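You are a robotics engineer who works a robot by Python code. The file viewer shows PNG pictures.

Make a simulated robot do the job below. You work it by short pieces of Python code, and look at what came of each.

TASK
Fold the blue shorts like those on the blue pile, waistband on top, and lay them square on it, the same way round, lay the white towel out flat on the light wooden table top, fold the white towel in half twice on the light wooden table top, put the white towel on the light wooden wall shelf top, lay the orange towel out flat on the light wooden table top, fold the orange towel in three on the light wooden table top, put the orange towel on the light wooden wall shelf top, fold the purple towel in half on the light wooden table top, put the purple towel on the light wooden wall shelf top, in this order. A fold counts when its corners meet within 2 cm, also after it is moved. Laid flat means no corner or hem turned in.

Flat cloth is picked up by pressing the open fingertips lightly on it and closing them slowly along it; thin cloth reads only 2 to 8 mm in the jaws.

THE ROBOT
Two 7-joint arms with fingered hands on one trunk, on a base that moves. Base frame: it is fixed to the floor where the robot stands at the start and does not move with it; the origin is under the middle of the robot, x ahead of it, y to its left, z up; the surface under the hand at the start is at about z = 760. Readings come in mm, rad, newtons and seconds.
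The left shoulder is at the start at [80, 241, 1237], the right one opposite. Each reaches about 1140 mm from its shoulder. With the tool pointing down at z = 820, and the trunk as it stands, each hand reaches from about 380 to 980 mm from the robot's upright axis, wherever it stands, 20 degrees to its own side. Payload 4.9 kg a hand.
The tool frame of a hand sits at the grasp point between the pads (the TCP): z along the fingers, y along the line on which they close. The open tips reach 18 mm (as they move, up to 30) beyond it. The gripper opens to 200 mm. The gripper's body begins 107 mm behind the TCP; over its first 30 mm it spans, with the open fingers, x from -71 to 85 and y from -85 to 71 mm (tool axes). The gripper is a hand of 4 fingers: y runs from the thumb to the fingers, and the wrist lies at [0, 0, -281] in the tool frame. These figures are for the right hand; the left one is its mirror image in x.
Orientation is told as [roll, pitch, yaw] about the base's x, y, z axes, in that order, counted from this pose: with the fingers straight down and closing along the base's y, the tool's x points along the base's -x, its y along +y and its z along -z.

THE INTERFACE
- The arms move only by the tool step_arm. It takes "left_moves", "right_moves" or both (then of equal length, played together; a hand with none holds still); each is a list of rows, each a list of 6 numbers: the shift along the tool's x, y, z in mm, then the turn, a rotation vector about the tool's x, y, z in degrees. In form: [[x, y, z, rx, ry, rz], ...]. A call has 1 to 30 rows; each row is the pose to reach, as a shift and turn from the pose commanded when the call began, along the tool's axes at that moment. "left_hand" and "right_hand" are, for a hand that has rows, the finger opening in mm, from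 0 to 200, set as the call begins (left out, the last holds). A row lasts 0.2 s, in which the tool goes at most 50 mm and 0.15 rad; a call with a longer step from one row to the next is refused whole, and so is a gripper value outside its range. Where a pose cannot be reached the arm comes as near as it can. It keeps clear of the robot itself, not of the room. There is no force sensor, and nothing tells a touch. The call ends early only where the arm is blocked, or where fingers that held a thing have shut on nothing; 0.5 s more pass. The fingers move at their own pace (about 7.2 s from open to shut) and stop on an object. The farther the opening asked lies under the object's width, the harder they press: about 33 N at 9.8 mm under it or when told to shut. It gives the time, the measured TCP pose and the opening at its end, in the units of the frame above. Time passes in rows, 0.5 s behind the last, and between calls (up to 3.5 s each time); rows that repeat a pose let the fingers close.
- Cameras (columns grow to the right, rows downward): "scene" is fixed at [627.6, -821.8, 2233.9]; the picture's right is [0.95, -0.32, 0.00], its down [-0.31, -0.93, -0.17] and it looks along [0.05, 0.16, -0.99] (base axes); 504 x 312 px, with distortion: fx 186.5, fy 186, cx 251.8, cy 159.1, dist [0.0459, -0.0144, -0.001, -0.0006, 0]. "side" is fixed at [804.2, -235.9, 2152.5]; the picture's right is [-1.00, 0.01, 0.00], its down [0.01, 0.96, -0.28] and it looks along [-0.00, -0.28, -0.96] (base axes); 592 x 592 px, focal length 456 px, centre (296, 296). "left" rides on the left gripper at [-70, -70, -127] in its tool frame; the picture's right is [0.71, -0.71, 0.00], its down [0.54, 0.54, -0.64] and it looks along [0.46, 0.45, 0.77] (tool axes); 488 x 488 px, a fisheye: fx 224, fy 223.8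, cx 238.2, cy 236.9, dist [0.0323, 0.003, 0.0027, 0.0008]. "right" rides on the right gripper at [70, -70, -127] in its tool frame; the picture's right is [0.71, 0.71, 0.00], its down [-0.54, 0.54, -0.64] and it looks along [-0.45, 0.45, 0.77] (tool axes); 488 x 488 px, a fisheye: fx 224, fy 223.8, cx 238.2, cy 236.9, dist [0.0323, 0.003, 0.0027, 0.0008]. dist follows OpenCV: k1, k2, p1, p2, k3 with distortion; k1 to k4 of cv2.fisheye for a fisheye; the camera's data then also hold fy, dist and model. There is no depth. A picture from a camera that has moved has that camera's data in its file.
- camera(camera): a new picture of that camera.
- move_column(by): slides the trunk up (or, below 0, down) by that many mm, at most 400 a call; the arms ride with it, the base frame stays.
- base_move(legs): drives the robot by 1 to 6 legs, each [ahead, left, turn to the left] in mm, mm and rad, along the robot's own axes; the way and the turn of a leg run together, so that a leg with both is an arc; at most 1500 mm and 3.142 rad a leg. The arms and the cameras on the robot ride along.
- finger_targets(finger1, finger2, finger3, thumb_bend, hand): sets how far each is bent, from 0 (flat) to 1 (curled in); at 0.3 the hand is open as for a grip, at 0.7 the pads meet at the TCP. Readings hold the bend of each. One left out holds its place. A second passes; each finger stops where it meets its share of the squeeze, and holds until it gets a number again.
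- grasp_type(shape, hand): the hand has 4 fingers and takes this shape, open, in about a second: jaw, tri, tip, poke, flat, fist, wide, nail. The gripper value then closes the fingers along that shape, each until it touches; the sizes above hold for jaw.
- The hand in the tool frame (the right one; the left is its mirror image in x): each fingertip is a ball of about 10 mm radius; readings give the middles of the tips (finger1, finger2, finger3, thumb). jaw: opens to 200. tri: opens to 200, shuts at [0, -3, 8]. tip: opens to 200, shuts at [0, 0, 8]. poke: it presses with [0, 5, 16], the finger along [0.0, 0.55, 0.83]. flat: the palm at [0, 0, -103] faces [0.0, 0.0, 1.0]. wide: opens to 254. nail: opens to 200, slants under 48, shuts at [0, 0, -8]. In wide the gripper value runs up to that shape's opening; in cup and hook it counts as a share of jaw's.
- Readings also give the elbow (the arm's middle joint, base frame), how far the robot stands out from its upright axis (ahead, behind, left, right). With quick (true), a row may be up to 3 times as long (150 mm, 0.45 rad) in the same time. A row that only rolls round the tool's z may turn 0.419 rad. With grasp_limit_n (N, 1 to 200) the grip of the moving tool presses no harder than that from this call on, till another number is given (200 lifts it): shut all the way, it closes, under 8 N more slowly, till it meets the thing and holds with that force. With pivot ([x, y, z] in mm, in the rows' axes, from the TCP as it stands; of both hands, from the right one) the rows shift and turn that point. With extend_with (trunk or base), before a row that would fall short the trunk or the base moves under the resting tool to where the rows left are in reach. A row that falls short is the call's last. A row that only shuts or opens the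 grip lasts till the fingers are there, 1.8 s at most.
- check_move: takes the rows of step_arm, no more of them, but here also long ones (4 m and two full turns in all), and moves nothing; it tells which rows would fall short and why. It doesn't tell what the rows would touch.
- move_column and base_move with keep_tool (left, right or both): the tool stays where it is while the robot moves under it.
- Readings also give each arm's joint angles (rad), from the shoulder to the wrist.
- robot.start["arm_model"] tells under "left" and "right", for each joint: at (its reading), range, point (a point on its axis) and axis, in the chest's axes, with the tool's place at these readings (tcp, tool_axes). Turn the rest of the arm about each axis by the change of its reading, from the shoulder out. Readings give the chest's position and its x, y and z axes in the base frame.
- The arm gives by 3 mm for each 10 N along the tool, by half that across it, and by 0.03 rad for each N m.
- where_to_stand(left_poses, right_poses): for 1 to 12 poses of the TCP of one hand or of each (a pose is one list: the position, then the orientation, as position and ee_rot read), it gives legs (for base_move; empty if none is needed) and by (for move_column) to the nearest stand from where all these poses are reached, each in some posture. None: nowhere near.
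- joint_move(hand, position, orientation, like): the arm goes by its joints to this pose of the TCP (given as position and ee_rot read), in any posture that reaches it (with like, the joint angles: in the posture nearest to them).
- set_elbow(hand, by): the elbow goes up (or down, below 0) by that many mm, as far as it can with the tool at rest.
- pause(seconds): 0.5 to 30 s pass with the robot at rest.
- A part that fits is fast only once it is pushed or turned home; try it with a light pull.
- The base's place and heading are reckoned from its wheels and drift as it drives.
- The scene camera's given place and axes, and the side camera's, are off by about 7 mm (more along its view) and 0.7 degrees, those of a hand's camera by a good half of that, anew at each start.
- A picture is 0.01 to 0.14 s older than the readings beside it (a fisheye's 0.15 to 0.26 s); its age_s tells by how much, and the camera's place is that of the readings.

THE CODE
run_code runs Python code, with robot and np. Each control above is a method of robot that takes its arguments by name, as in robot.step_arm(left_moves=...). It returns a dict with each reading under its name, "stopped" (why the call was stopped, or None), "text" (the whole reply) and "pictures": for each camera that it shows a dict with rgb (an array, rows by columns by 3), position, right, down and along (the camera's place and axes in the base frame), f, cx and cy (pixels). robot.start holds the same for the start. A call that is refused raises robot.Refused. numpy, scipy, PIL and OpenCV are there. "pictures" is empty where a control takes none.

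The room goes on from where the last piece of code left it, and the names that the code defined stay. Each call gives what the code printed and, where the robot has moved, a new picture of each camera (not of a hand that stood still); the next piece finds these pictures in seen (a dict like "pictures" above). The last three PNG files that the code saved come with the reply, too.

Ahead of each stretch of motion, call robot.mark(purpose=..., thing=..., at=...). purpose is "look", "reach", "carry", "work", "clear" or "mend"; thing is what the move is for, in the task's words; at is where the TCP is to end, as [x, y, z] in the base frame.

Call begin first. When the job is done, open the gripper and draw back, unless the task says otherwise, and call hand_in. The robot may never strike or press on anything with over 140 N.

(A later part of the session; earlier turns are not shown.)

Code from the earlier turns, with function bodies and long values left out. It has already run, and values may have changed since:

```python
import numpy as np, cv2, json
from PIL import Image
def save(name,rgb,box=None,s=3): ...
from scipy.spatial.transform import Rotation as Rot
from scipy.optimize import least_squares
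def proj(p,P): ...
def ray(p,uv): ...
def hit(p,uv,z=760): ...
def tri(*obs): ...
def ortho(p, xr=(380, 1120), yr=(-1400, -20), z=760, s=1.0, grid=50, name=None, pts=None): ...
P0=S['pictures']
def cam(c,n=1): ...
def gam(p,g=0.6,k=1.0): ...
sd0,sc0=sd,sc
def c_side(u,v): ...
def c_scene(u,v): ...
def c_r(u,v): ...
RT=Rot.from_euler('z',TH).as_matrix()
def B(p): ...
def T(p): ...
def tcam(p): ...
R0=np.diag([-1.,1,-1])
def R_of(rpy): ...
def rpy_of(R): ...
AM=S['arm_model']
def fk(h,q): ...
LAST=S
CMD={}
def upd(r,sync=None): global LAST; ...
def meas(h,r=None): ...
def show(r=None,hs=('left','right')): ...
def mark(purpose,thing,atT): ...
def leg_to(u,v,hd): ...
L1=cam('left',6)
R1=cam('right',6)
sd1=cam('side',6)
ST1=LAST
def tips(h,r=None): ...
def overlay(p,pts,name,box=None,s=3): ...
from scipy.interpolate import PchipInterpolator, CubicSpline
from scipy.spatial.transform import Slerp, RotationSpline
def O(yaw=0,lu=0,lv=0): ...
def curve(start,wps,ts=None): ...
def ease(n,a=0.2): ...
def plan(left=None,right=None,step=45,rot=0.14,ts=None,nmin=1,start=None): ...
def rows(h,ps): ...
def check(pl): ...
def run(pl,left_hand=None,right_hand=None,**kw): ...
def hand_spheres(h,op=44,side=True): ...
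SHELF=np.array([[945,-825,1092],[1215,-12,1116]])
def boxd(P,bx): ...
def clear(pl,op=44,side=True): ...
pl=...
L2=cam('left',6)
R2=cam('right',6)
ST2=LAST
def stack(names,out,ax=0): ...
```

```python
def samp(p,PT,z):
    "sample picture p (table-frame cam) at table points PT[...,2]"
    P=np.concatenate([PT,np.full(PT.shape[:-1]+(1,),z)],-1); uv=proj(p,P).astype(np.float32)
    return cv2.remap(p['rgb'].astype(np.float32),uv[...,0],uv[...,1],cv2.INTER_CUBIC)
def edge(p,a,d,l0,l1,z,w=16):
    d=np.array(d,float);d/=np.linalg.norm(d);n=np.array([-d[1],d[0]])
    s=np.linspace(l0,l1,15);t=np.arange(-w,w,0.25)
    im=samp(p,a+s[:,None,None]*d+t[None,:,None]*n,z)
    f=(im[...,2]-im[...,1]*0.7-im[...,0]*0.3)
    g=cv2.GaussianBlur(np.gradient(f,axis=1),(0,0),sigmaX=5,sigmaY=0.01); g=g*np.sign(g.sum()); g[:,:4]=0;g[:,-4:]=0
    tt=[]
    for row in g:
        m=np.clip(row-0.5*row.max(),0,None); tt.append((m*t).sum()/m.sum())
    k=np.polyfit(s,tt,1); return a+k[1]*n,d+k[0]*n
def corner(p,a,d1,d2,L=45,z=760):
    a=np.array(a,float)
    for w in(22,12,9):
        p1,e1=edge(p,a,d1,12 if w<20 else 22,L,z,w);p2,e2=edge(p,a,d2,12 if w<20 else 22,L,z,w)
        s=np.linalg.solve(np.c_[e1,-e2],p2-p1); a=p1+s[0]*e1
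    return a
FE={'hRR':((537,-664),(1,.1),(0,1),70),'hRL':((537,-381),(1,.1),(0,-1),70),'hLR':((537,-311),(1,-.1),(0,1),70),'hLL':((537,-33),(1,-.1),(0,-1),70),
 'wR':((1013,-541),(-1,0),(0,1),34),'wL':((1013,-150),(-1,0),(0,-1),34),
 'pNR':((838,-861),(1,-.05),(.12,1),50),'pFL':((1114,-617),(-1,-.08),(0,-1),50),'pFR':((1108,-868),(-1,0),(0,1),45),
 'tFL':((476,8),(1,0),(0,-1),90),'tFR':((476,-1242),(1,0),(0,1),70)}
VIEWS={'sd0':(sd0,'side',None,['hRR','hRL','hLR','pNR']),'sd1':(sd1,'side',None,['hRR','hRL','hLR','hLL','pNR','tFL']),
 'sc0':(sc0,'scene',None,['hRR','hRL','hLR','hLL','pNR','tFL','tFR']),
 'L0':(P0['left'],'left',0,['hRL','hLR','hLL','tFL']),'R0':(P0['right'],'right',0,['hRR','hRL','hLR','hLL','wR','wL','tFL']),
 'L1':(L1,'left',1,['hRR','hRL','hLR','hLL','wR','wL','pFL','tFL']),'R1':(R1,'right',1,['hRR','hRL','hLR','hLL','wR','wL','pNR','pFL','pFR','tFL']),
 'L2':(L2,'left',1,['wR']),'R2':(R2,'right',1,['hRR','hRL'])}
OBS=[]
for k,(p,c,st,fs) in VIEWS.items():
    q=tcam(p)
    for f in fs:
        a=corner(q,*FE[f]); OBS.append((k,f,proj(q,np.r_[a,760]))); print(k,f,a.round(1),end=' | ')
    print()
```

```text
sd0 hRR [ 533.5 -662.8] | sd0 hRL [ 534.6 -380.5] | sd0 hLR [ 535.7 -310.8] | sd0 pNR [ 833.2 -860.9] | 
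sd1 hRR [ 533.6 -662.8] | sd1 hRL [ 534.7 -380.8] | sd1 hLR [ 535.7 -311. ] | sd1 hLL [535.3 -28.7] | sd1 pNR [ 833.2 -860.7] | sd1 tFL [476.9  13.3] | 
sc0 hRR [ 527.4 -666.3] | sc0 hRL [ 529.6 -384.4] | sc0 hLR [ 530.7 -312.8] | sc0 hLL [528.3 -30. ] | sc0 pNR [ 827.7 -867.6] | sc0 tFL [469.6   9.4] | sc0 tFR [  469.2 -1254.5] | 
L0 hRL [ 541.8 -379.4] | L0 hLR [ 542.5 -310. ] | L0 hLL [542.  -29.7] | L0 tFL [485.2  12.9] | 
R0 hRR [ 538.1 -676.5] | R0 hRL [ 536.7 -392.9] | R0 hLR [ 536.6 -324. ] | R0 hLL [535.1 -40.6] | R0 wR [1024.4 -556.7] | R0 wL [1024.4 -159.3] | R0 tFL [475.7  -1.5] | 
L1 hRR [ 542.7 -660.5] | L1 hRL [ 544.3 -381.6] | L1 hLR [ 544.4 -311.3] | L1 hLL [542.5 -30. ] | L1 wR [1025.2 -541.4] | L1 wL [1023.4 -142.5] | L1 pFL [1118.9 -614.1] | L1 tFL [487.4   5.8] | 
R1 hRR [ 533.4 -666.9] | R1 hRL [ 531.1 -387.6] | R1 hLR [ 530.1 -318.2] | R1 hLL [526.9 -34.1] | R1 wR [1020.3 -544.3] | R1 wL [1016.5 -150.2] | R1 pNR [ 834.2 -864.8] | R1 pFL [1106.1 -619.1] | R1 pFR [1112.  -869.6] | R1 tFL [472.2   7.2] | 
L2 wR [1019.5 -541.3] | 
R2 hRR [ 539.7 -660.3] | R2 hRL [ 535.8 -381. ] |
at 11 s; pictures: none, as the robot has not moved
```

```python
OBS=[o for o in OBS if not(o[0]=='R2' and o[1]=='hRR')]
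q=tcam(R2); a=corner(q,(540,-664),(1,.1),(0,1),30); print(a); OBS.append(('R2','hRR',proj(q,np.r_[a,760])))
def adj(p,x):
    "x: 3 shift (cam axes, mm), 3 rot (cam axes, deg)"
    q=dict(p); A=np.c_[p['right'],p['down'],p['along']]; U,_,Vt=np.linalg.svd(A);A=U@Vt
    q['position']=p['position']+A@x[:3]; A=A@Rot.from_rotvec(np.radians(x[3:])).as_matrix()
    q['right'],q['down'],q['along']=A.T; return q
def shift(p,d):
    "reckoned frame -> world: turn d[2] deg about (100,-200), shift d[:2]"
    q=dict(p);R=Rot.from_euler('z',d[2],degrees=True).as_matrix();c=np.array([100,-200,0.])
    q['position']=R@(p['position']-c)+c+np.r_[d[:2],0]
    for k in('right','down','along'): q[k]=R@p[k]
    return q
# fingertip middles picked in the pictures
TIPO=[('L2',T(tips('left',ST2)[1]),(20+571/3-.5,60+549/3-.5)),('L2',T(tips('left',ST2)[3]),(20+741/3-.5,60+410/3-.5)),
      ('R2',T(tips('right',ST2)[1]),(140+381/3-.5,60+(1262-720)/3-.5)),('R2',T(tips('right',ST2)[3]),(140+200/3-.5,60+(1113-720)/3-.5)),
      ('sd1',T(tips('left',ST1)[0]),(280+100/4-.5,20+693/4-.5)),('sd1',T(tips('left',ST1)[1]),(280+273/4-.5,20+1005/4-.5)),('sd1',T(tips('left',ST1)[2]),(280+638/4-.5,20+916/4-.5)),
      ('sd1',T(tips('right',ST1)[1]),(280+964/4-.5,20+470/4-.5)),('sd1',T(tips('right',ST1)[2]),(280+776/4-.5,20+178/4-.5))]
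fn=list(FE); cn=['side','scene','left','right']
def unpack(x): return {c:x[6*i:6*i+6] for i,c in enumerate(cn)},x[24:27],x[27],x[28:].reshape(-1,3)
def resid(x):
    C,s0,zt,F=unpack(x); r=[]
    cams={}
    for k,(p,c,st,fs) in VIEWS.items():
        q=adj(tcam(p),C[c]); cams[k]=shift(q,s0) if st==0 else q
    for k,f,uv in OBS: r+=list((proj(cams[k],F[fn.index(f)])-uv)/(0.35 if k[-1]!='2' else 0.8))
    for k,X,uv in TIPO: r+=list((proj(cams[k],X)-uv)/1.3)
    for c in cn:
        s=1 if c in('side','scene') else .6; r+=list(C[c]/(np.array([4,4,7,.4,.4,.4])*s))
    r+=list(s0/[5,5,.5]); r.append((zt-760)/5)
    for f,X in zip(fn,F): r.append((X[2]-zt-{'h':2,'w':6,'p':2,'t':0}[f[0]])/{'h':1.5,'w':4,'p':1.5,'t':.5}[f[0]])
    return np.array(r)
x0=np.r_[np.zeros(27),760,np.array([[*FE[f][0],762] for f in fn]).ravel()]
so=least_squares(resid,x0,loss='soft_l1'); CAL,s0,zt,F=unpack(so.x)
print(np.sqrt(np.mean(so.fun**2)),{c:v.round(2) for c,v in CAL.items()},s0.round(2),zt)
for f,X in zip(fn,F): print(f,X.round(1))
print(so.fun[:2*len(OBS)+2*len(TIPO)].round(1))
```

```text
[ 539.67127419 -665.89507322]
0.5660226412880573 {'side': array([-0.89,  0.55, -2.82,  0.1 , -0.15, -0.27]), 'scene': array([ 0.99, -0.77,  3.03,  0.2 ,  0.29, -0.27]), 'left': array([-0.44,  0.58, -6.79, -0.24,  0.37,  0.16]), 'right': array([ 0.75,  2.04,  3.52, -0.39, -0.01,  0.24])} [-1.54  1.23  0.18] 763.083423500234
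hRR [ 539.9 -663.3  767.1]
hRL [ 539.  -382.7  764.5]
hLR [ 539.3 -313.   764.2]
hLL [537.6 -31.2 765.3]
wR [1018.1 -545.4  772.4]
wL [1015.8 -154.7  776. ]
pNR [ 839.2 -860.8  765. ]
pFL [1114.3 -616.1  764.9]
pFR [1116.5 -865.9  765.1]
tFL [479.3  10.7 763. ]
tFR [  483.2 -1248.3   763.1]
[-0.3  0.1 -0.2 -0.3  0.2 -0.2  0.1  0.2 -0.2  0.1 -0.1 -0.   0.2  0.
  0.3  0.1  0.2 -0.  -0.4  0.   0.3 -0.1 -0.3  0.  -0.4  0.6  0.1  0.3
  0.2 -0.7  0.2 -0.3  0.   0.   0.1 -0.3  0.1 -0.4 -0.1  0.1  0.7 -0.4
  0.1 -0.   0.1 -0.2  0.4  0.7  0.3  0.1 -0.3 -0.   0.6 -0.4  0.2  1.
 -0.5  0.2  0.1  0.8  0.2 -0.  -0.2 -0.2  0.4 -0.  -0.7 -0.7  0.2  0.3
  0.1  1.5 -0.4  0.3  0.4  0.1 -0.   0.6 -1.   0.1 -0.  -1.2  0.8 -0.1
 -0.5  0.1 -0.5  0.4  0.  -0.   0.  -2.1 -0.7 -0.  -0.3 -0.1  0.2 -1.2
  0.6 -0.2 -0.2  0.3 -0.7  0.1  0.2  0.8  0.3  0.9 -0.   0.3 -0.2  1.
  0.7 -1.1 -0.4 -1.5]
at 11 s; pictures: none, as the robot has not moved
```

```python
DRIFT=np.zeros(3)
def cc(p,c):
    "calibrated table-frame camera (in the frame the arms reckon now)"
    q=adj(tcam(p),CAL[c])
    if c in('side','scene'): q=shift(q,DRIFT)
    return q
pl=plan(left=[([940,-530,805],O(0,11)),([948,-532.5,783],O(0,7.5))],right=[([558,-634,805],O(0)),([558,-634.5,783],O(0))],step=14)
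clear(pl)
mark('reach','blue shorts',[558,-634,780])
run(pl); show()
```

```text
rows 6 {('left', 'shelf'): (2, 5), ('left', 'wall'): (99, 5), ('left', 'low'): (759, 5), ('right', 'shelf'): (325, 0), ('right', 'wall'): (485, 0), ('right', 'low'): (759, 5), 'hh': (114, 0)}
t 12.7 base T [ 127. -234.] -19.1 chest z 1236.7
left: T [ 947.  -530.8  783.5] rpy [ 0.3 -7.5  0.2] open 41.3 elbow [ 516. -403. 1133.] q [-0.77  1.34  1.56  0.88 -1.41 -1.3   1.79] err [-1.   1.7  0.5]
   tips [[-145.7, 0.5, -13.3], [0.1, 30.8, 7.8], [145.1, 0.2, -14.7], [-0.2, -30.6, 7.9]] [0.0, 0.62, 0.0, 0.62]
right: T [ 556.9 -632.8  783.9] rpy [0.3 0.1 0. ] open 41.0 elbow [ 277. -910. 1201.] q [ 0.97  1.53 -1.97  2.15 -1.84  1.27  2.47] err [-1.1  1.7  0.9]
   tips [[140.9, 0.1, -8.6], [0.0, 31.2, 8.4], [-140.2, 0.8, -8.0], [1.0, -30.6, 7.9]] [0.0, 0.62, 0.0, 0.62]
at 13 s; pictures: scene, right, left, side
```

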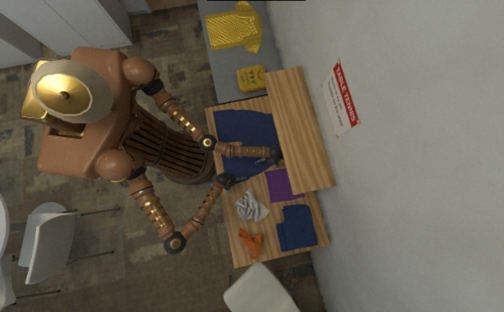

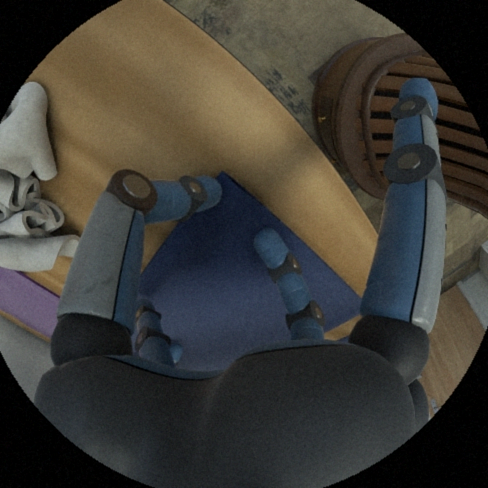

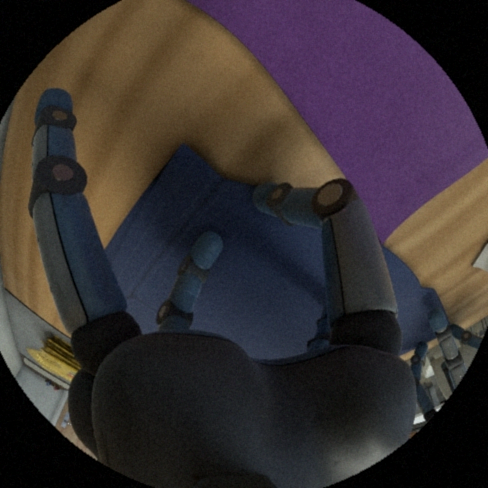

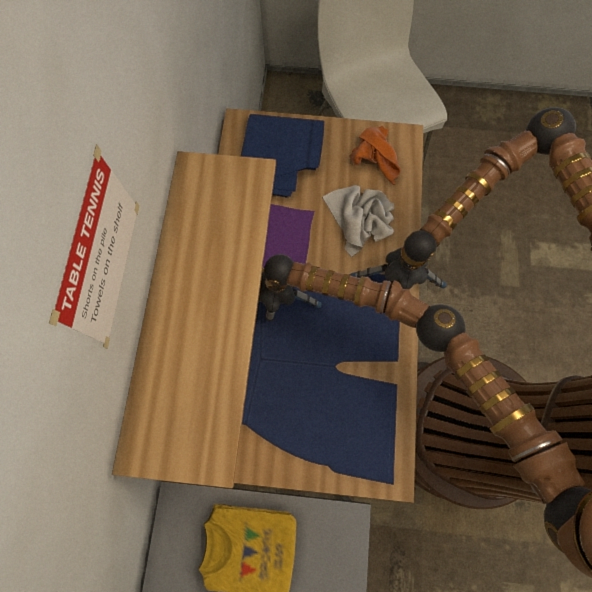

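```python
def rel(h,d,R=None): return (CMD[h][0]+np.array(d,float),CMD[h][1] if R is None else R)
pl=plan(left=[rel('left',[0,0,-6])],right=[rel('right',[0,0,-6])],step=4)
run(pl); show()
```

```text
t 13.5 base T [ 127. -234.] -19.1 chest z 1237.8
left: T [ 947.2 -530.8  780.2] rpy [ 0.3 -7.6  0.2] open 42.2 elbow [ 518. -401. 1134.] q [-0.76  1.34  1.58  0.86 -1.43 -1.28  1.8 ] err [-0.8  1.7  3.2]
   tips [[-145.7, 0.5, -13.3], [-0.3, 30.0, 8.2], [145.1, 0.2, -14.7], [-0.2, -30.6, 7.9]] [0.0, 0.62, 0.0, 0.62]
right: T [ 557.7 -632.2  780.4] rpy [ 0.4  0.  -0.1] open 41.6 elbow [ 278. -909. 1199.] q [ 0.97  1.52 -1.97  2.14 -1.84  1.26  2.46] err [-0.3  2.3  3.4]
   tips [[140.9, 0.1, -8.6], [0.3, 30.2, 8.5], [-140.2, 0.8, -8.0], [1.0, -30.6, 7.9]] [0.0, 0.62, 0.0, 0.62]
at 13 s; pictures: scene, right, left, side
```

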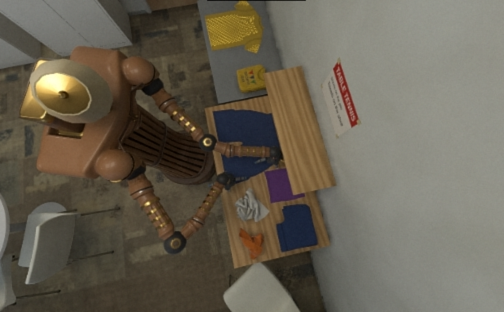

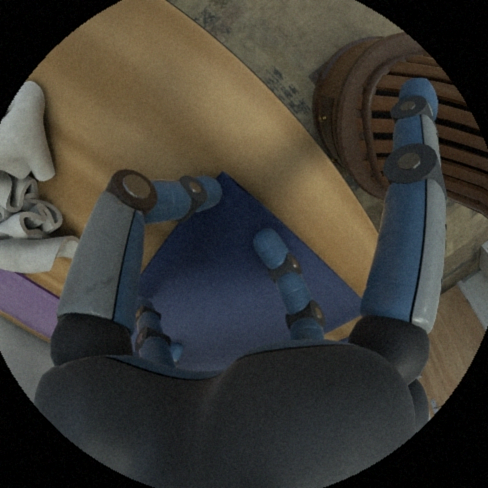

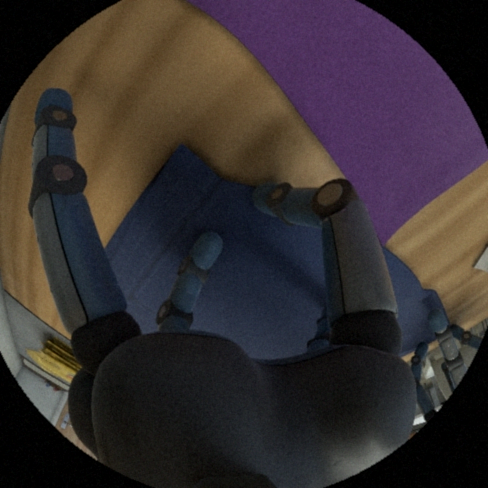

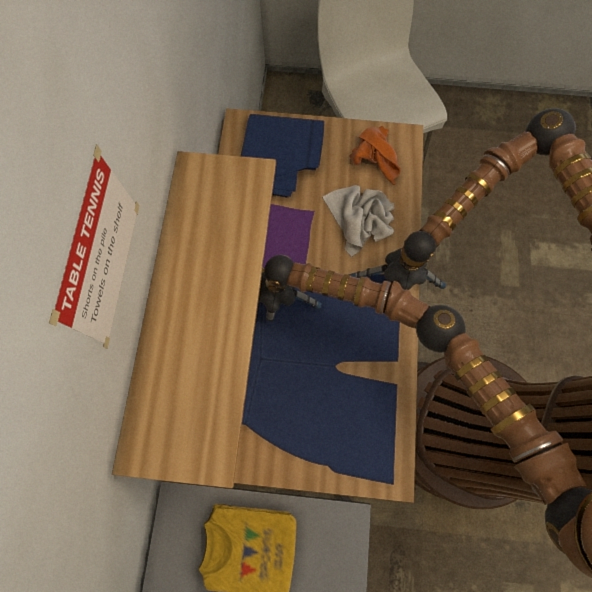

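```python
def lin(h,d,n,hold=0):
    p,R=CMD[h]; return [(p+np.array(d,float)*min(i+1,n)/n,R) for i in range(n+hold)]
mark('work','blue shorts',[558,-617,780])
run({'left':lin('left',[0,17,0.5],7,3),'right':lin('right',[0,17,0.5],7,3)},0,0); show()
def handpics(name='a.png',g=0.7,k=1.3,n=3,box=(110,100,370,330),s=3,hs=('left','right')):
    a=[]
    for h in hs:
        p=cam(h,n); im=Image.fromarray(gam(p,g,k)['rgb']).crop(box); a.append(np.array(im.resize((im.width*s,im.height*s),Image.LANCZOS)))
    Image.fromarray(np.hstack(a)).save(name)
handpics()
```

```text
t 15.9 base T [ 127. -234.] -19.1 chest z 1237.6
left: T [ 946.8 -514.1  780.7] rpy [ 0.3 -7.1  0.2] open 0.0 elbow [ 515. -403. 1133.] q [-0.77  1.34  1.58  0.92 -1.41 -1.29  1.75] err [-1.2  1.4  3.2]
   tips [[-132.8, -0.1, -3.3], [0.4, 11.5, 7.5], [139.5, 0.2, -7.1], [0.0, -9.3, 8.9]] [0.14, 0.69, 0.05, 0.7]
right: T [ 558.2 -615.9  780.8] rpy [ 0.2 -0.1  0.1] open 0.6 elbow [ 289. -904. 1195.] q [ 0.94  1.51 -1.97  2.16 -1.85  1.27  2.5 ] err [0.2 1.6 3.3]
   tips [[131.0, -0.1, -0.5], [-1.4, 10.8, 7.7], [-129.4, 0.0, -0.5], [-0.7, -8.4, 7.7]] [0.15, 0.7, 0.16, 0.7]
at 16 s; pictures: scene, right, left, side, a.png
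```

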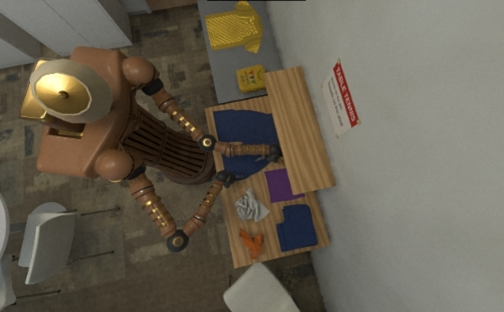

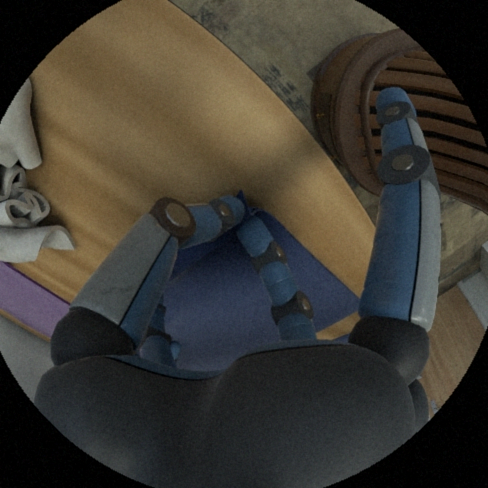

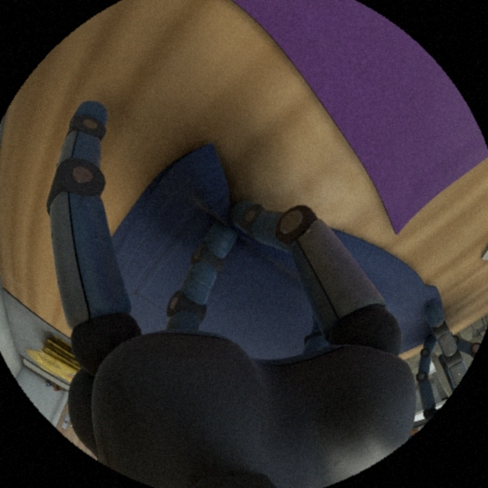

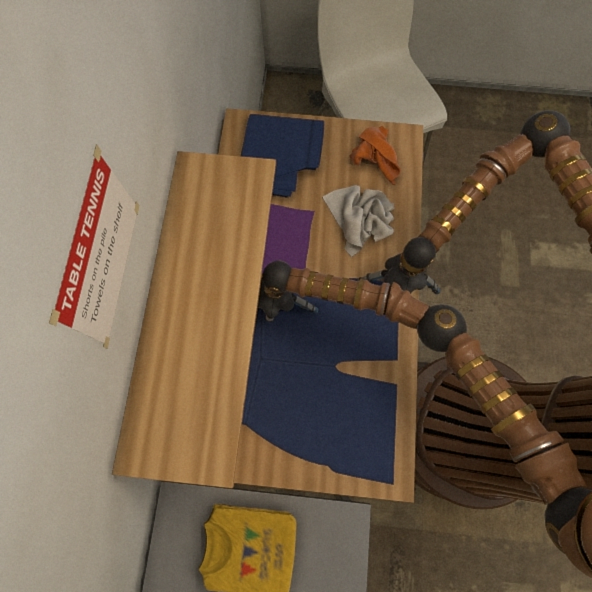

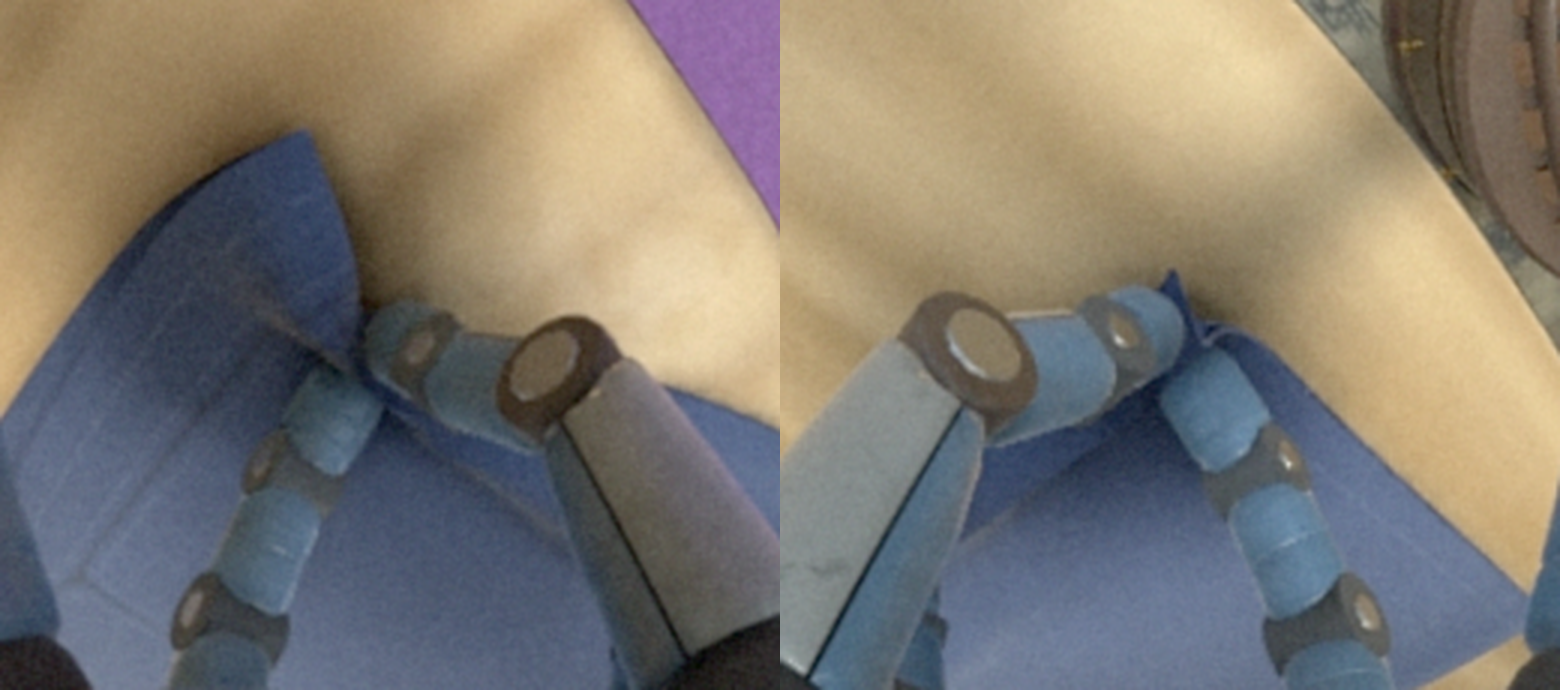

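```python
VC=-348
prof=[(-0.78,0.22),(-0.5,0.5),(0,0.64),(0.5,0.5),(0.8,0.27),(0.93,0.12)]
wl=[([948,VC+195*s,780+190*h],O(0,lu)) for (s,h),lu in zip(prof,[20,24,25,24,21,14])]
wr=[([558,VC+295*s,780+295*h],O(0)) for s,h in prof]
pl=plan(left=wl,right=wr,step=28); clear(pl,0); check(pl)
```

```text
rows 30 {('left', 'shelf'): (9, 0), ('left', 'wall'): (100, 0), ('left', 'low'): (756, 0), ('right', 'shelf'): (255, 14), ('right', 'wall'): (486, 0), ('right', 'low'): (760, 0), 'hh': (111, 14)}
right hand would fall short: row 19, 20, 21, 22, 23, 24, 25, 26, 27, 28, 29, 30 (row 19: joint 2, 7 at its end (1 is at the shoulder); short by 28.0 mm and 0.017 rad; another posture of the arm reaches the last pose; with extend_with the robot looks for a place from which the rows are in reach)
left fingertips at the last pose, as now bent (base frame): [[1043.0, -277.0, 829.0], [927.0, -253.0, 795.0], [789.0, -250.0, 776.0], [925.0, -273.0, 794.0]]
right fingertips at the last pose, as now bent (base frame): [[421.0, -118.0, 813.0], [548.0, -120.0, 807.0], [668.0, -144.0, 811.0], [545.0, -139.0, 807.0]]
at 16 s; pictures: scene, side
```

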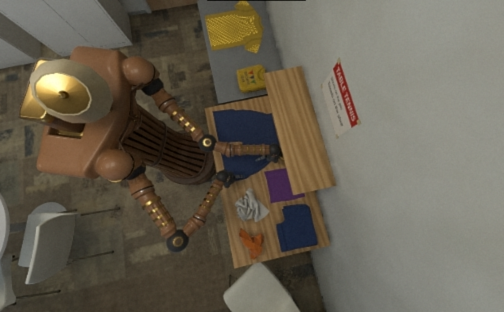

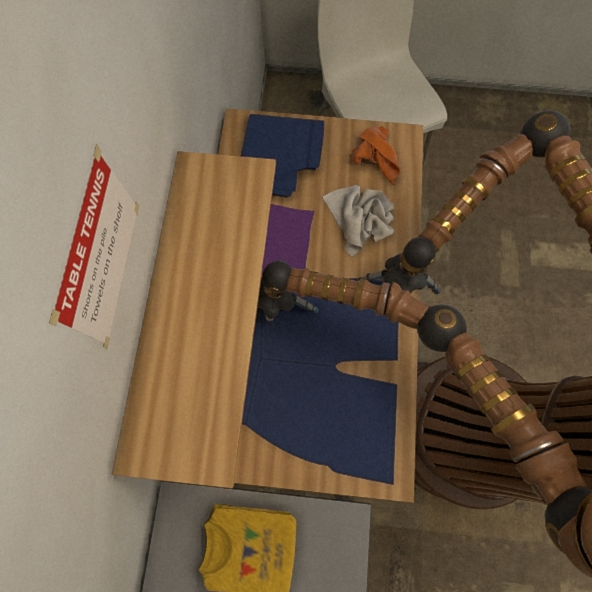

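```python
def chestT(r=None):
    r=r or LAST; return T(r['chest position']),RT.T@np.array(r['chest axes']).T
def stand(u,v,hd,z=1237): return np.array([u,v,z],float),Rot.from_euler('z',hd,degrees=True).as_matrix()
def elbow_at(h,pose,phi,ch):
    "phi=0: elbow up; + toward the arm's own outer side"
    m=AM[h]; Sh=ch[0]+ch[1]@np.array(m['point'][1]); L1_=np.linalg.norm(np.subtract(m['point'][3],m['point'][1]));L2_=np.linalg.norm(np.subtract(m['point'][5],m['point'][3]))
    W=pose[0]-281*pose[1][:,2]; d=np.linalg.norm(W-Sh); e=(W-Sh)/d
    if d>L1_+L2_-1: return Sh,None,W
    a=(L1_**2-L2_**2+d*d)/(2*d); rr=np.sqrt(L1_**2-a*a); up=np.array([0,0,1.])-e*e[2]; up/=np.linalg.norm(up); sd_=np.cross(up,e)*(1 if h=='left' else -1)
    return Sh,Sh+a*e+rr*(np.cos(np.radians(phi))*up+np.sin(np.radians(phi))*sd_),W
def ik(h,pose,phi,q0,ch=None):
    ch=ch or chestT(); Sh,E,W=elbow_at(h,pose,phi,ch)
    if E is None: return None,None
    def f(q):
        p,R,pts=fk(h,q); return np.r_[(ch[0]+ch[1]@p-pose[0])/100,Rot.from_matrix((ch[1]@R).T@pose[1]).as_rotvec()*3,(ch[0]+ch[1]@pts[3]-E)/300]
    return least_squares(f,q0,xtol=1e-4,ftol=1e-4).x,(Sh,E,W)
def limits(h,q): return [i+1 for i,(a,b) in enumerate(AM[h]['range']) if q[i]<a+.03 or q[i]>b-.03]
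def armpts(SEW,pose):
    Sh,E,W=SEW; t=np.linspace(0,1,12)[:,None]; return np.vstack([Sh+(E-Sh)*t,E+(W-E)*t,W+(pose[0]-W)*t[:8]])
def survey(pl,phis,ch=None,idx=None,q0=None):
    n=len(next(iter(pl.values()))); idx=idx or list(np.linspace(0,n-1,6).astype(int)); q={h:np.array((q0 or {}).get(h,LAST[h+'_joint angles'])) for h in pl}
    for i in idx:
        A={};s=f'{i}: '
        for h in pl:
            qq,sew=ik(h,pl[h][i],phis[h],q[h],ch)
            if qq is None: s+=h+' OUT '; continue
            q[h]=qq; A[h]=armpts(sew,pl[h][i]); s+=f"{h[0]} {qq.round(2)} lim{limits(h,qq)} E{sew[1].round(0)} shelf {boxd(A[h][:24],SHELF).min():.0f} | "
        if len(A)==2: s+=f"dist {np.linalg.norm(A['left'][:,None]-A['right'][None],axis=2).min():.0f}"
        print(s)
np.set_printoptions(suppress=True,linewidth=200)
for ph in((0,90),(0,120),(25,110)):
    print(ph);survey(pl,{'left':ph[0],'right':ph[1]})
```

```text
(0, 90)
0: l [-0.33  1.79  3.14  0.92 -3.28 -0.75  2.32] lim[3, 5] E[ 636. -305. 1293.] shelf 52 | r [ 0.99  1.38 -1.89  2.15 -1.91  1.42  2.45] lim[] E[ 268. -902. 1141.] shelf 388 | dist 314
5: l [-0.36  1.94  3.14  1.21 -3.59 -0.51  2.63] lim[3, 5] E[ 617. -306. 1361.] shelf 91 | r [ 0.91  1.46 -1.76  2.24 -1.77  1.49  2.58] lim[] E[ 306. -895. 1182.] shelf 388 | dist 253
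11: l [-0.28  2.16  3.14  1.53 -3.88 -0.36  2.85] lim[2, 3, 5] E[ 606. -261. 1451.] shelf 116 | r [ 0.63  1.56 -1.58  2.28 -1.58  1.56  2.89] lim[] E[ 416. -830. 1234.] shelf 404 | dist 201
17: l [-0.14  2.26  3.14  1.74 -4.13 -0.23  2.98] lim[2, 3, 5, 7] E[ 615. -201. 1489.] shelf 120 | r [ 0.24  1.57 -1.57  2.16 -1.57  1.57  3.16] lim[7] E[ 524. -695. 1239.] shelf 406 | dist 185
23: l [ 0.02  2.21  3.14  1.8  -4.46 -0.12  3.18] lim[2, 3, 5, 7] E[ 649. -149. 1471.] shelf 105 | r [-0.09  1.49 -1.67  1.93 -1.68  1.5   3.27] lim[7] E[ 568. -553. 1199.] shelf 386 | dist 215
29: l [ 0.11  2.12  3.14  1.69 -3.42 -0.19  2.06] lim[3, 5] E[ 678. -121. 1435.] shelf 67 | r [-0.25  1.42 -1.74  1.75 -1.76  1.43  3.27] lim[7] E[ 568. -483. 1162.] shelf 379 | dist 247
(0, 120)
0: l [-0.33  1.79  3.14  0.92 -3.28 -0.75  2.32] lim[3, 5] E[ 636. -305. 1293.] shelf 52 | r [ 1.09  0.94 -1.64  2.15 -2.14  1.85  2.24] lim[] E[ 221. -838.  974.] shelf 388 | dist 314
5: l [-0.36  1.94  3.14  1.21 -3.59 -0.51  2.63] lim[3, 5] E[ 617. -306. 1361.] shelf 91 | r [ 0.94  1.01 -1.51  2.24 -2.    1.95  2.43] lim[] E[ 276. -839. 1003.] shelf 388 | dist 253
11: l [-0.28  2.16  3.14  1.53 -3.88 -0.36  2.85] lim[2, 3, 5] E[ 606. -261. 1451.] shelf 116 | r [ 0.57  1.11 -1.31  2.28 -1.79  2.05  2.83] lim[6] E[ 408. -781. 1048.] shelf 404 | dist 201
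17: l [-0.14  2.26  3.14  1.74 -4.13 -0.23  2.98] lim[2, 3, 5, 7] E[ 615. -201. 1489.] shelf 120 | r [ 0.17  1.13 -1.27  2.16 -1.8   2.04  3.1 ] lim[6, 7] E[ 504. -651. 1059.] shelf 406 | dist 185
23: l [ 0.02  2.21  3.14  1.8  -4.46 -0.12  3.18] lim[2, 3, 5, 7] E[ 649. -149. 1471.] shelf 105 | r [-0.12  1.08 -1.34  1.93 -1.98  1.93  3.15] lim[7] E[ 524. -532. 1036.] shelf 390 | dist 215
29: l [ 0.11  2.12  3.14  1.69 -3.42 -0.19  2.06] lim[3, 5] E[ 678. -121. 1435.] shelf 67 | r [-0.25  1.03 -1.39  1.75 -2.09  1.82  3.12] lim[7] E[ 515. -478. 1014.] shelf 387 | dist 250
(25, 110)
0: l [-0.14  1.75  3.57  0.92 -3.84 -0.84  2.58] lim[3, 5] E[ 673. -252. 1279.] shelf 52 | r [ 1.07  1.09 -1.72  2.15 -2.05  1.71  2.32] lim[] E[ 232. -869. 1026.] shelf 388 | dist 335
5: l [-0.11  1.89  3.59  1.21 -4.21 -0.69  2.95] lim[3, 5] E[ 670. -236. 1342.] shelf 91 | r [ 0.94  1.16 -1.6   2.24 -1.91  1.8   2.5 ] lim[] E[ 284. -868. 1059.] shelf 388 | dist 283
11: l [ 0.05  2.09  3.64  1.53 -4.48 -0.63  3.18] lim[3, 5, 7] E[ 669. -166. 1426.] shelf 116 | r [ 0.6   1.26 -1.41  2.28 -1.71  1.89  2.87] lim[] E[ 412. -808. 1107.] shelf 404 | dist 242
17: l [ 0.25  2.17  3.67  1.74 -4.66 -0.56  3.26] lim[2, 3, 5, 7] E[ 670.  -86. 1461.] shelf 120 | r [ 0.21  1.28 -1.38  2.16 -1.72  1.89  3.14] lim[7] E[ 515. -675. 1116.] shelf 406 | dist 219
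23: l [ 0.41  2.13  3.65  1.8  -4.81 -0.47  3.27] lim[3, 5, 7] E[ 683.  -22. 1443.] shelf 105 | r [-0.1   1.22 -1.46  1.93 -1.87  1.79  3.21] lim[7] E[ 545. -547. 1087.] shelf 390 | dist 219
29: l [ 0.46  2.04  3.62  1.69 -4.44 -0.45  2.83] lim[3, 5] E[ 698.    2. 1408.] shelf 67 | r [-0.24  1.16 -1.51  1.75 -1.97  1.7   3.19] lim[7] E[ 539. -487. 1061.] shelf 387 | dist 242
at 16 s; pictures: none, as the robot has not moved
```

```python
wl=[([948,VC+195*s,780+190*h],O(0,lu)) for (s,h),lu in zip(prof,[20,24,25,24,19,11])]
wr=[([558,VC+295*s,780+295*h],O(y)) for (s,h),y in zip(prof,[0,3,14,22,22,22])]
pl=plan(left=wl,right=wr,step=28)
survey(pl,{'left':-40,'right':105})
mark('work','blue shorts',[558,-70,800])
r=upd(robot.set_elbow(hand='left',by=130)); show()
clear(pl,0); check(pl)
```

```text
0: l [-0.61  1.69  2.46  0.92 -2.36 -0.86  1.91] lim[] E[ 569. -378. 1258.] shelf 52 | r [ 1.05  1.16 -1.76  2.15 -2.01  1.64  2.36] lim[] E[ 240. -881. 1054.] shelf 388 | dist 259
5: l [-0.73  1.81  2.44  1.21 -2.34 -0.59  1.85] lim[] E[ 523. -404. 1314.] shelf 91 | r [ 0.94  1.24 -1.64  2.24 -1.88  1.72  2.52] lim[] E[ 288. -878. 1089.] shelf 388 | dist 178
11: l [-0.77  1.98  2.37  1.53 -2.13 -0.45  1.51] lim[] E[ 500. -395. 1390.] shelf 116 | r [ 0.61  1.33 -1.46  2.28 -1.68  1.81  2.76] lim[] E[ 413. -818. 1138.] shelf 404 | dist 100
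17: l [-0.7   2.05  2.34  1.74 -1.76 -0.42  1.  ] lim[] E[ 520. -368. 1419.] shelf 120 | r [ 0.22  1.35 -1.43  2.16 -1.68  1.81  2.82] lim[] E[ 519. -684. 1146.] shelf 406 | dist 123
23: l [-0.53  2.    2.38  1.79 -1.55 -0.47  0.65] lim[] E[ 578. -331. 1398.] shelf 98 | r [-0.09  1.29 -1.51  1.93 -1.82  1.72  2.84] lim[] E[ 553. -551. 1114.] shelf 390 | dist 185
29: l [-0.39  1.93  2.41  1.65 -1.83 -0.61  0.86] lim[] E[ 624. -296. 1366.] shelf 52 | r [-0.23  1.22 -1.57  1.75 -1.91  1.63  2.83] lim[] E[ 548. -488. 1085.] shelf 387 | dist 231
t 18.4 base T [ 127. -234.] -19.1 chest z 1235.9
left: T [ 946.5 -514.2  780.8] rpy [-0.1 -6.3  0.2] open 0.0 elbow [ 575. -373. 1262.] q [-0.58  1.7   2.48  0.91 -2.37 -0.89  1.9 ] err [-1.5  1.3  3.3]
   tips [[-114.9, -0.5, 6.9], [0.4, 11.5, 7.5], [136.7, 0.4, -4.0], [0.0, -9.3, 8.9]] [0.26, 0.69, 0.11, 0.7]
right: T [ 558.3 -616.1  780.9] rpy [ 0.2 -0.1 -0. ] open 0.6 elbow [ 288. -905. 1195.] q [ 0.95  1.52 -1.97  2.16 -1.85  1.27  2.5 ] err [0.3 1.4 3.4]
   tips [[115.5, 0.7, 5.2], [-1.4, 10.8, 7.7], [-116.3, 0.1, 6.1], [0.6, -9.0, 7.6]] [0.26, 0.7, 0.26, 0.7]
rows 30 {('left', 'shelf'): (9, 0), ('left', 'wall'): (100, 0), ('left', 'low'): (756, 0), ('right', 'shelf'): (259, 14), ('right', 'wall'): (486, 0), ('right', 'low'): (760, 0), 'hh': (113, 10)}
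every row is in reach
left fingertips at the last pose, as now bent (base frame): [[1037.0, -276.0, 819.0], [927.0, -253.0, 795.0], [790.0, -250.0, 781.0], [925.0, -273.0, 794.0]]
right fingertips at the last pose, as now bent (base frame): [[436.0, -162.0, 809.0], [544.0, -120.0, 807.0], [658.0, -99.0, 809.0], [549.0, -140.0, 807.0]]
at 18 s; pictures: scene, side
```

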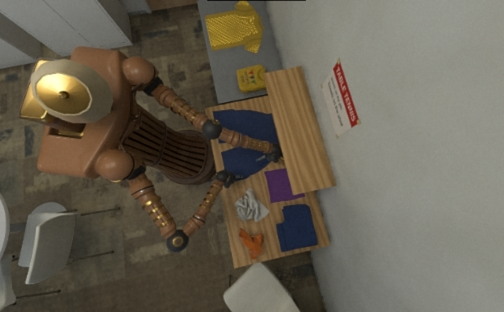

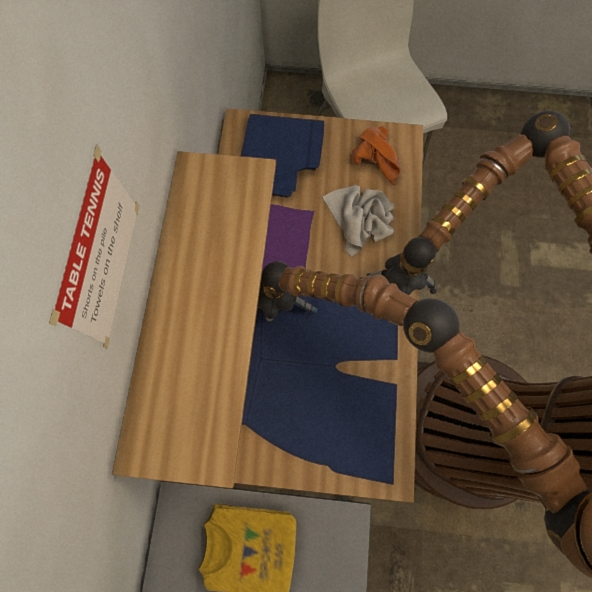

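```python
def part(pl,a,b): return {h:ps[a:b] for h,ps in pl.items()}
mark('work','blue shorts',[558,-74,815])
run(part(pl,0,8)); show(); handpics()
```

```text
t 20.5 base T [ 127. -234.] -19.1 chest z 1236.4
left: T [ 947.  -481.1  846.5] rpy [  0.2 -21.9  -0. ] open 0.0 elbow [ 474. -433. 1307.] q [-0.86  1.78  2.19  1.36 -1.97 -0.65  1.6 ] err [-1.   1.1  0.6]
   tips [[-114.9, -0.5, 6.9], [0.4, 11.5, 7.5], [128.7, 0.0, 0.3], [0.0, -9.3, 8.9]] [0.26, 0.69, 0.16, 0.7]
right: T [ 557.4 -530.1  901.8] rpy [0.1 0.  1.3] open 0.3 elbow [ 346. -878. 1257.] q [ 0.81  1.63 -1.74  2.29 -1.64  1.4   2.69] err [-0.6  0.8  0.6]
   tips [[116.2, -0.3, 5.9], [-1.4, 10.8, 7.7], [-116.3, 0.1, 6.1], [0.6, -9.0, 7.6]] [0.26, 0.7, 0.26, 0.7]
at 21 s; pictures: scene, right, left, side, a.png
```

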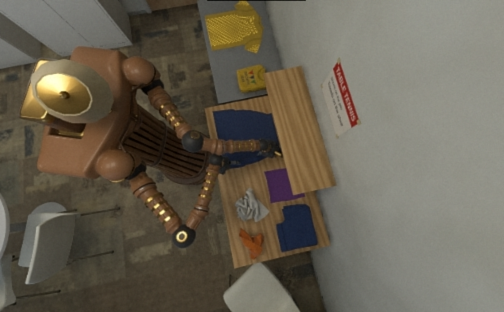

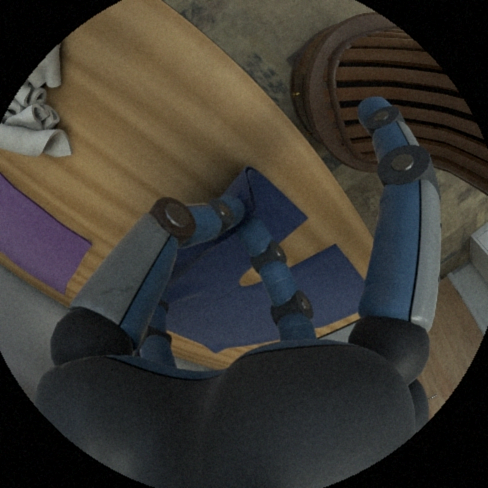

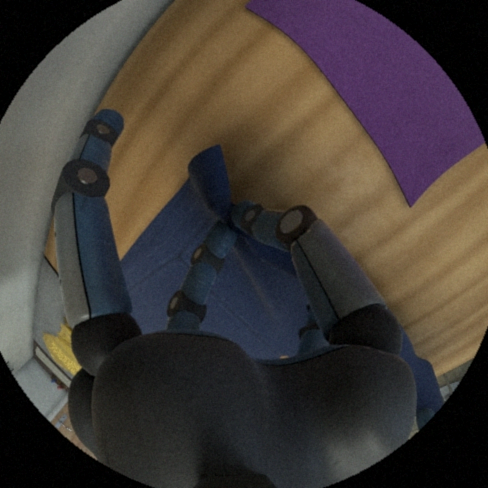

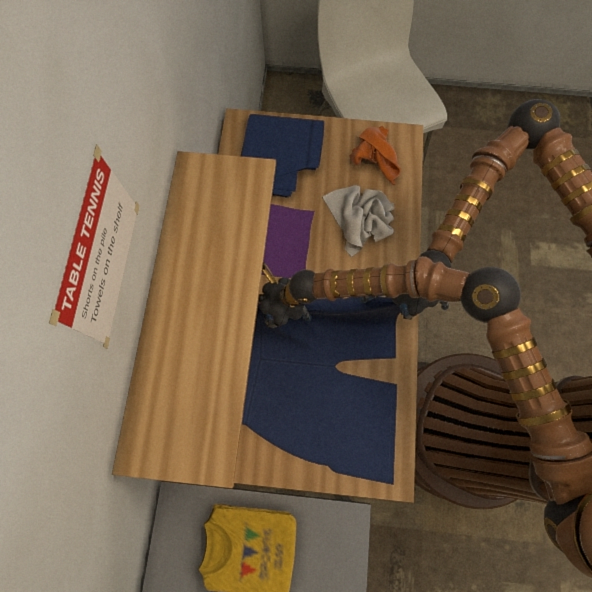

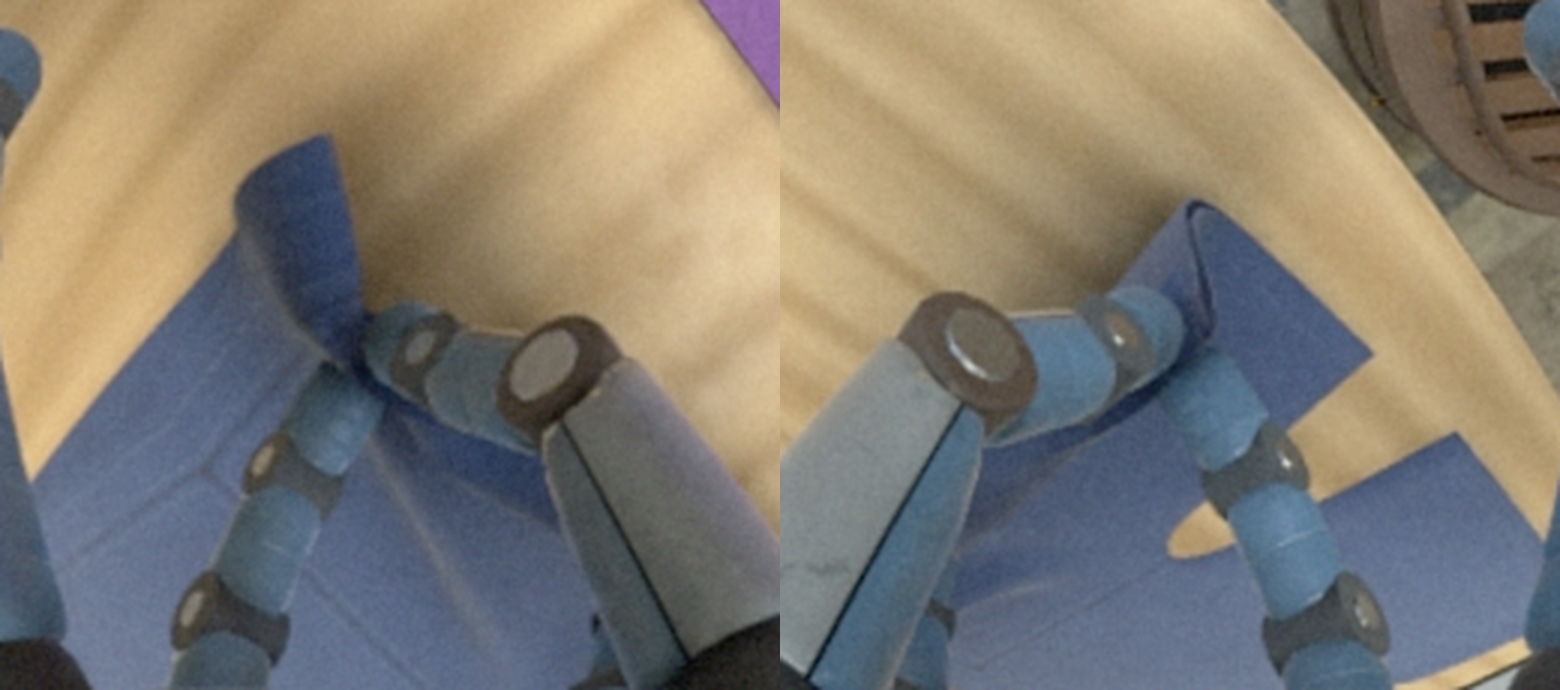

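```python
def ok(pl):
    n=len(next(iter(pl.values()))); idx=np.unique(np.linspace(0,n-1,min(n,30)).round().astype(int))
    r=robot.check_move(**{h+'_moves':rows(h,[ps[i] for i in idx]) for h,ps in pl.items()})
    g=r['text'].startswith('every row is in reach')
    if not g: print(r['text'][:700])
    return g
rest=part(pl,8,26)
if ok(rest):
    run(rest); show(); handpics()
    ortho(cc(gam(cam('side',3),.8,1.3),'side'),xr=(440,1060),yr=(-600,60),z=763,s=1.6,name='b.png')
```

```text
t 25.5 base T [ 127. -234.] -19.1 chest z 1237.4
left: T [ 947.9 -181.4  823.7] rpy [ -0.4 -17.6  -0.1] open 0.0 elbow [ 566. -373. 1316.] q [-0.62  1.8   2.13  1.77 -1.42 -0.78  0.67] err [-0.1  3.4 -0.5]
   tips [[-114.9, -0.5, 6.9], [0.4, 11.5, 7.5], [128.7, 0.0, 0.3], [0.0, -9.3, 8.9]] [0.26, 0.69, 0.16, 0.7]
right: T [ 558.1 -102.8  853.5] rpy [ 0.   0.3 22.1] open 0.3 elbow [ 570. -513. 1190.] q [-0.19  1.48 -1.72  1.84 -1.7   1.46  2.9 ] err [ 0.1  3.  -0. ]
   tips [[116.2, -0.3, 5.9], [-1.6, 11.6, 7.8], [-116.3, 0.1, 6.1], [0.6, -9.0, 7.6]] [0.26, 0.7, 0.26, 0.7]
at 26 s; pictures: scene, right, left, side, a.png, b.png
```

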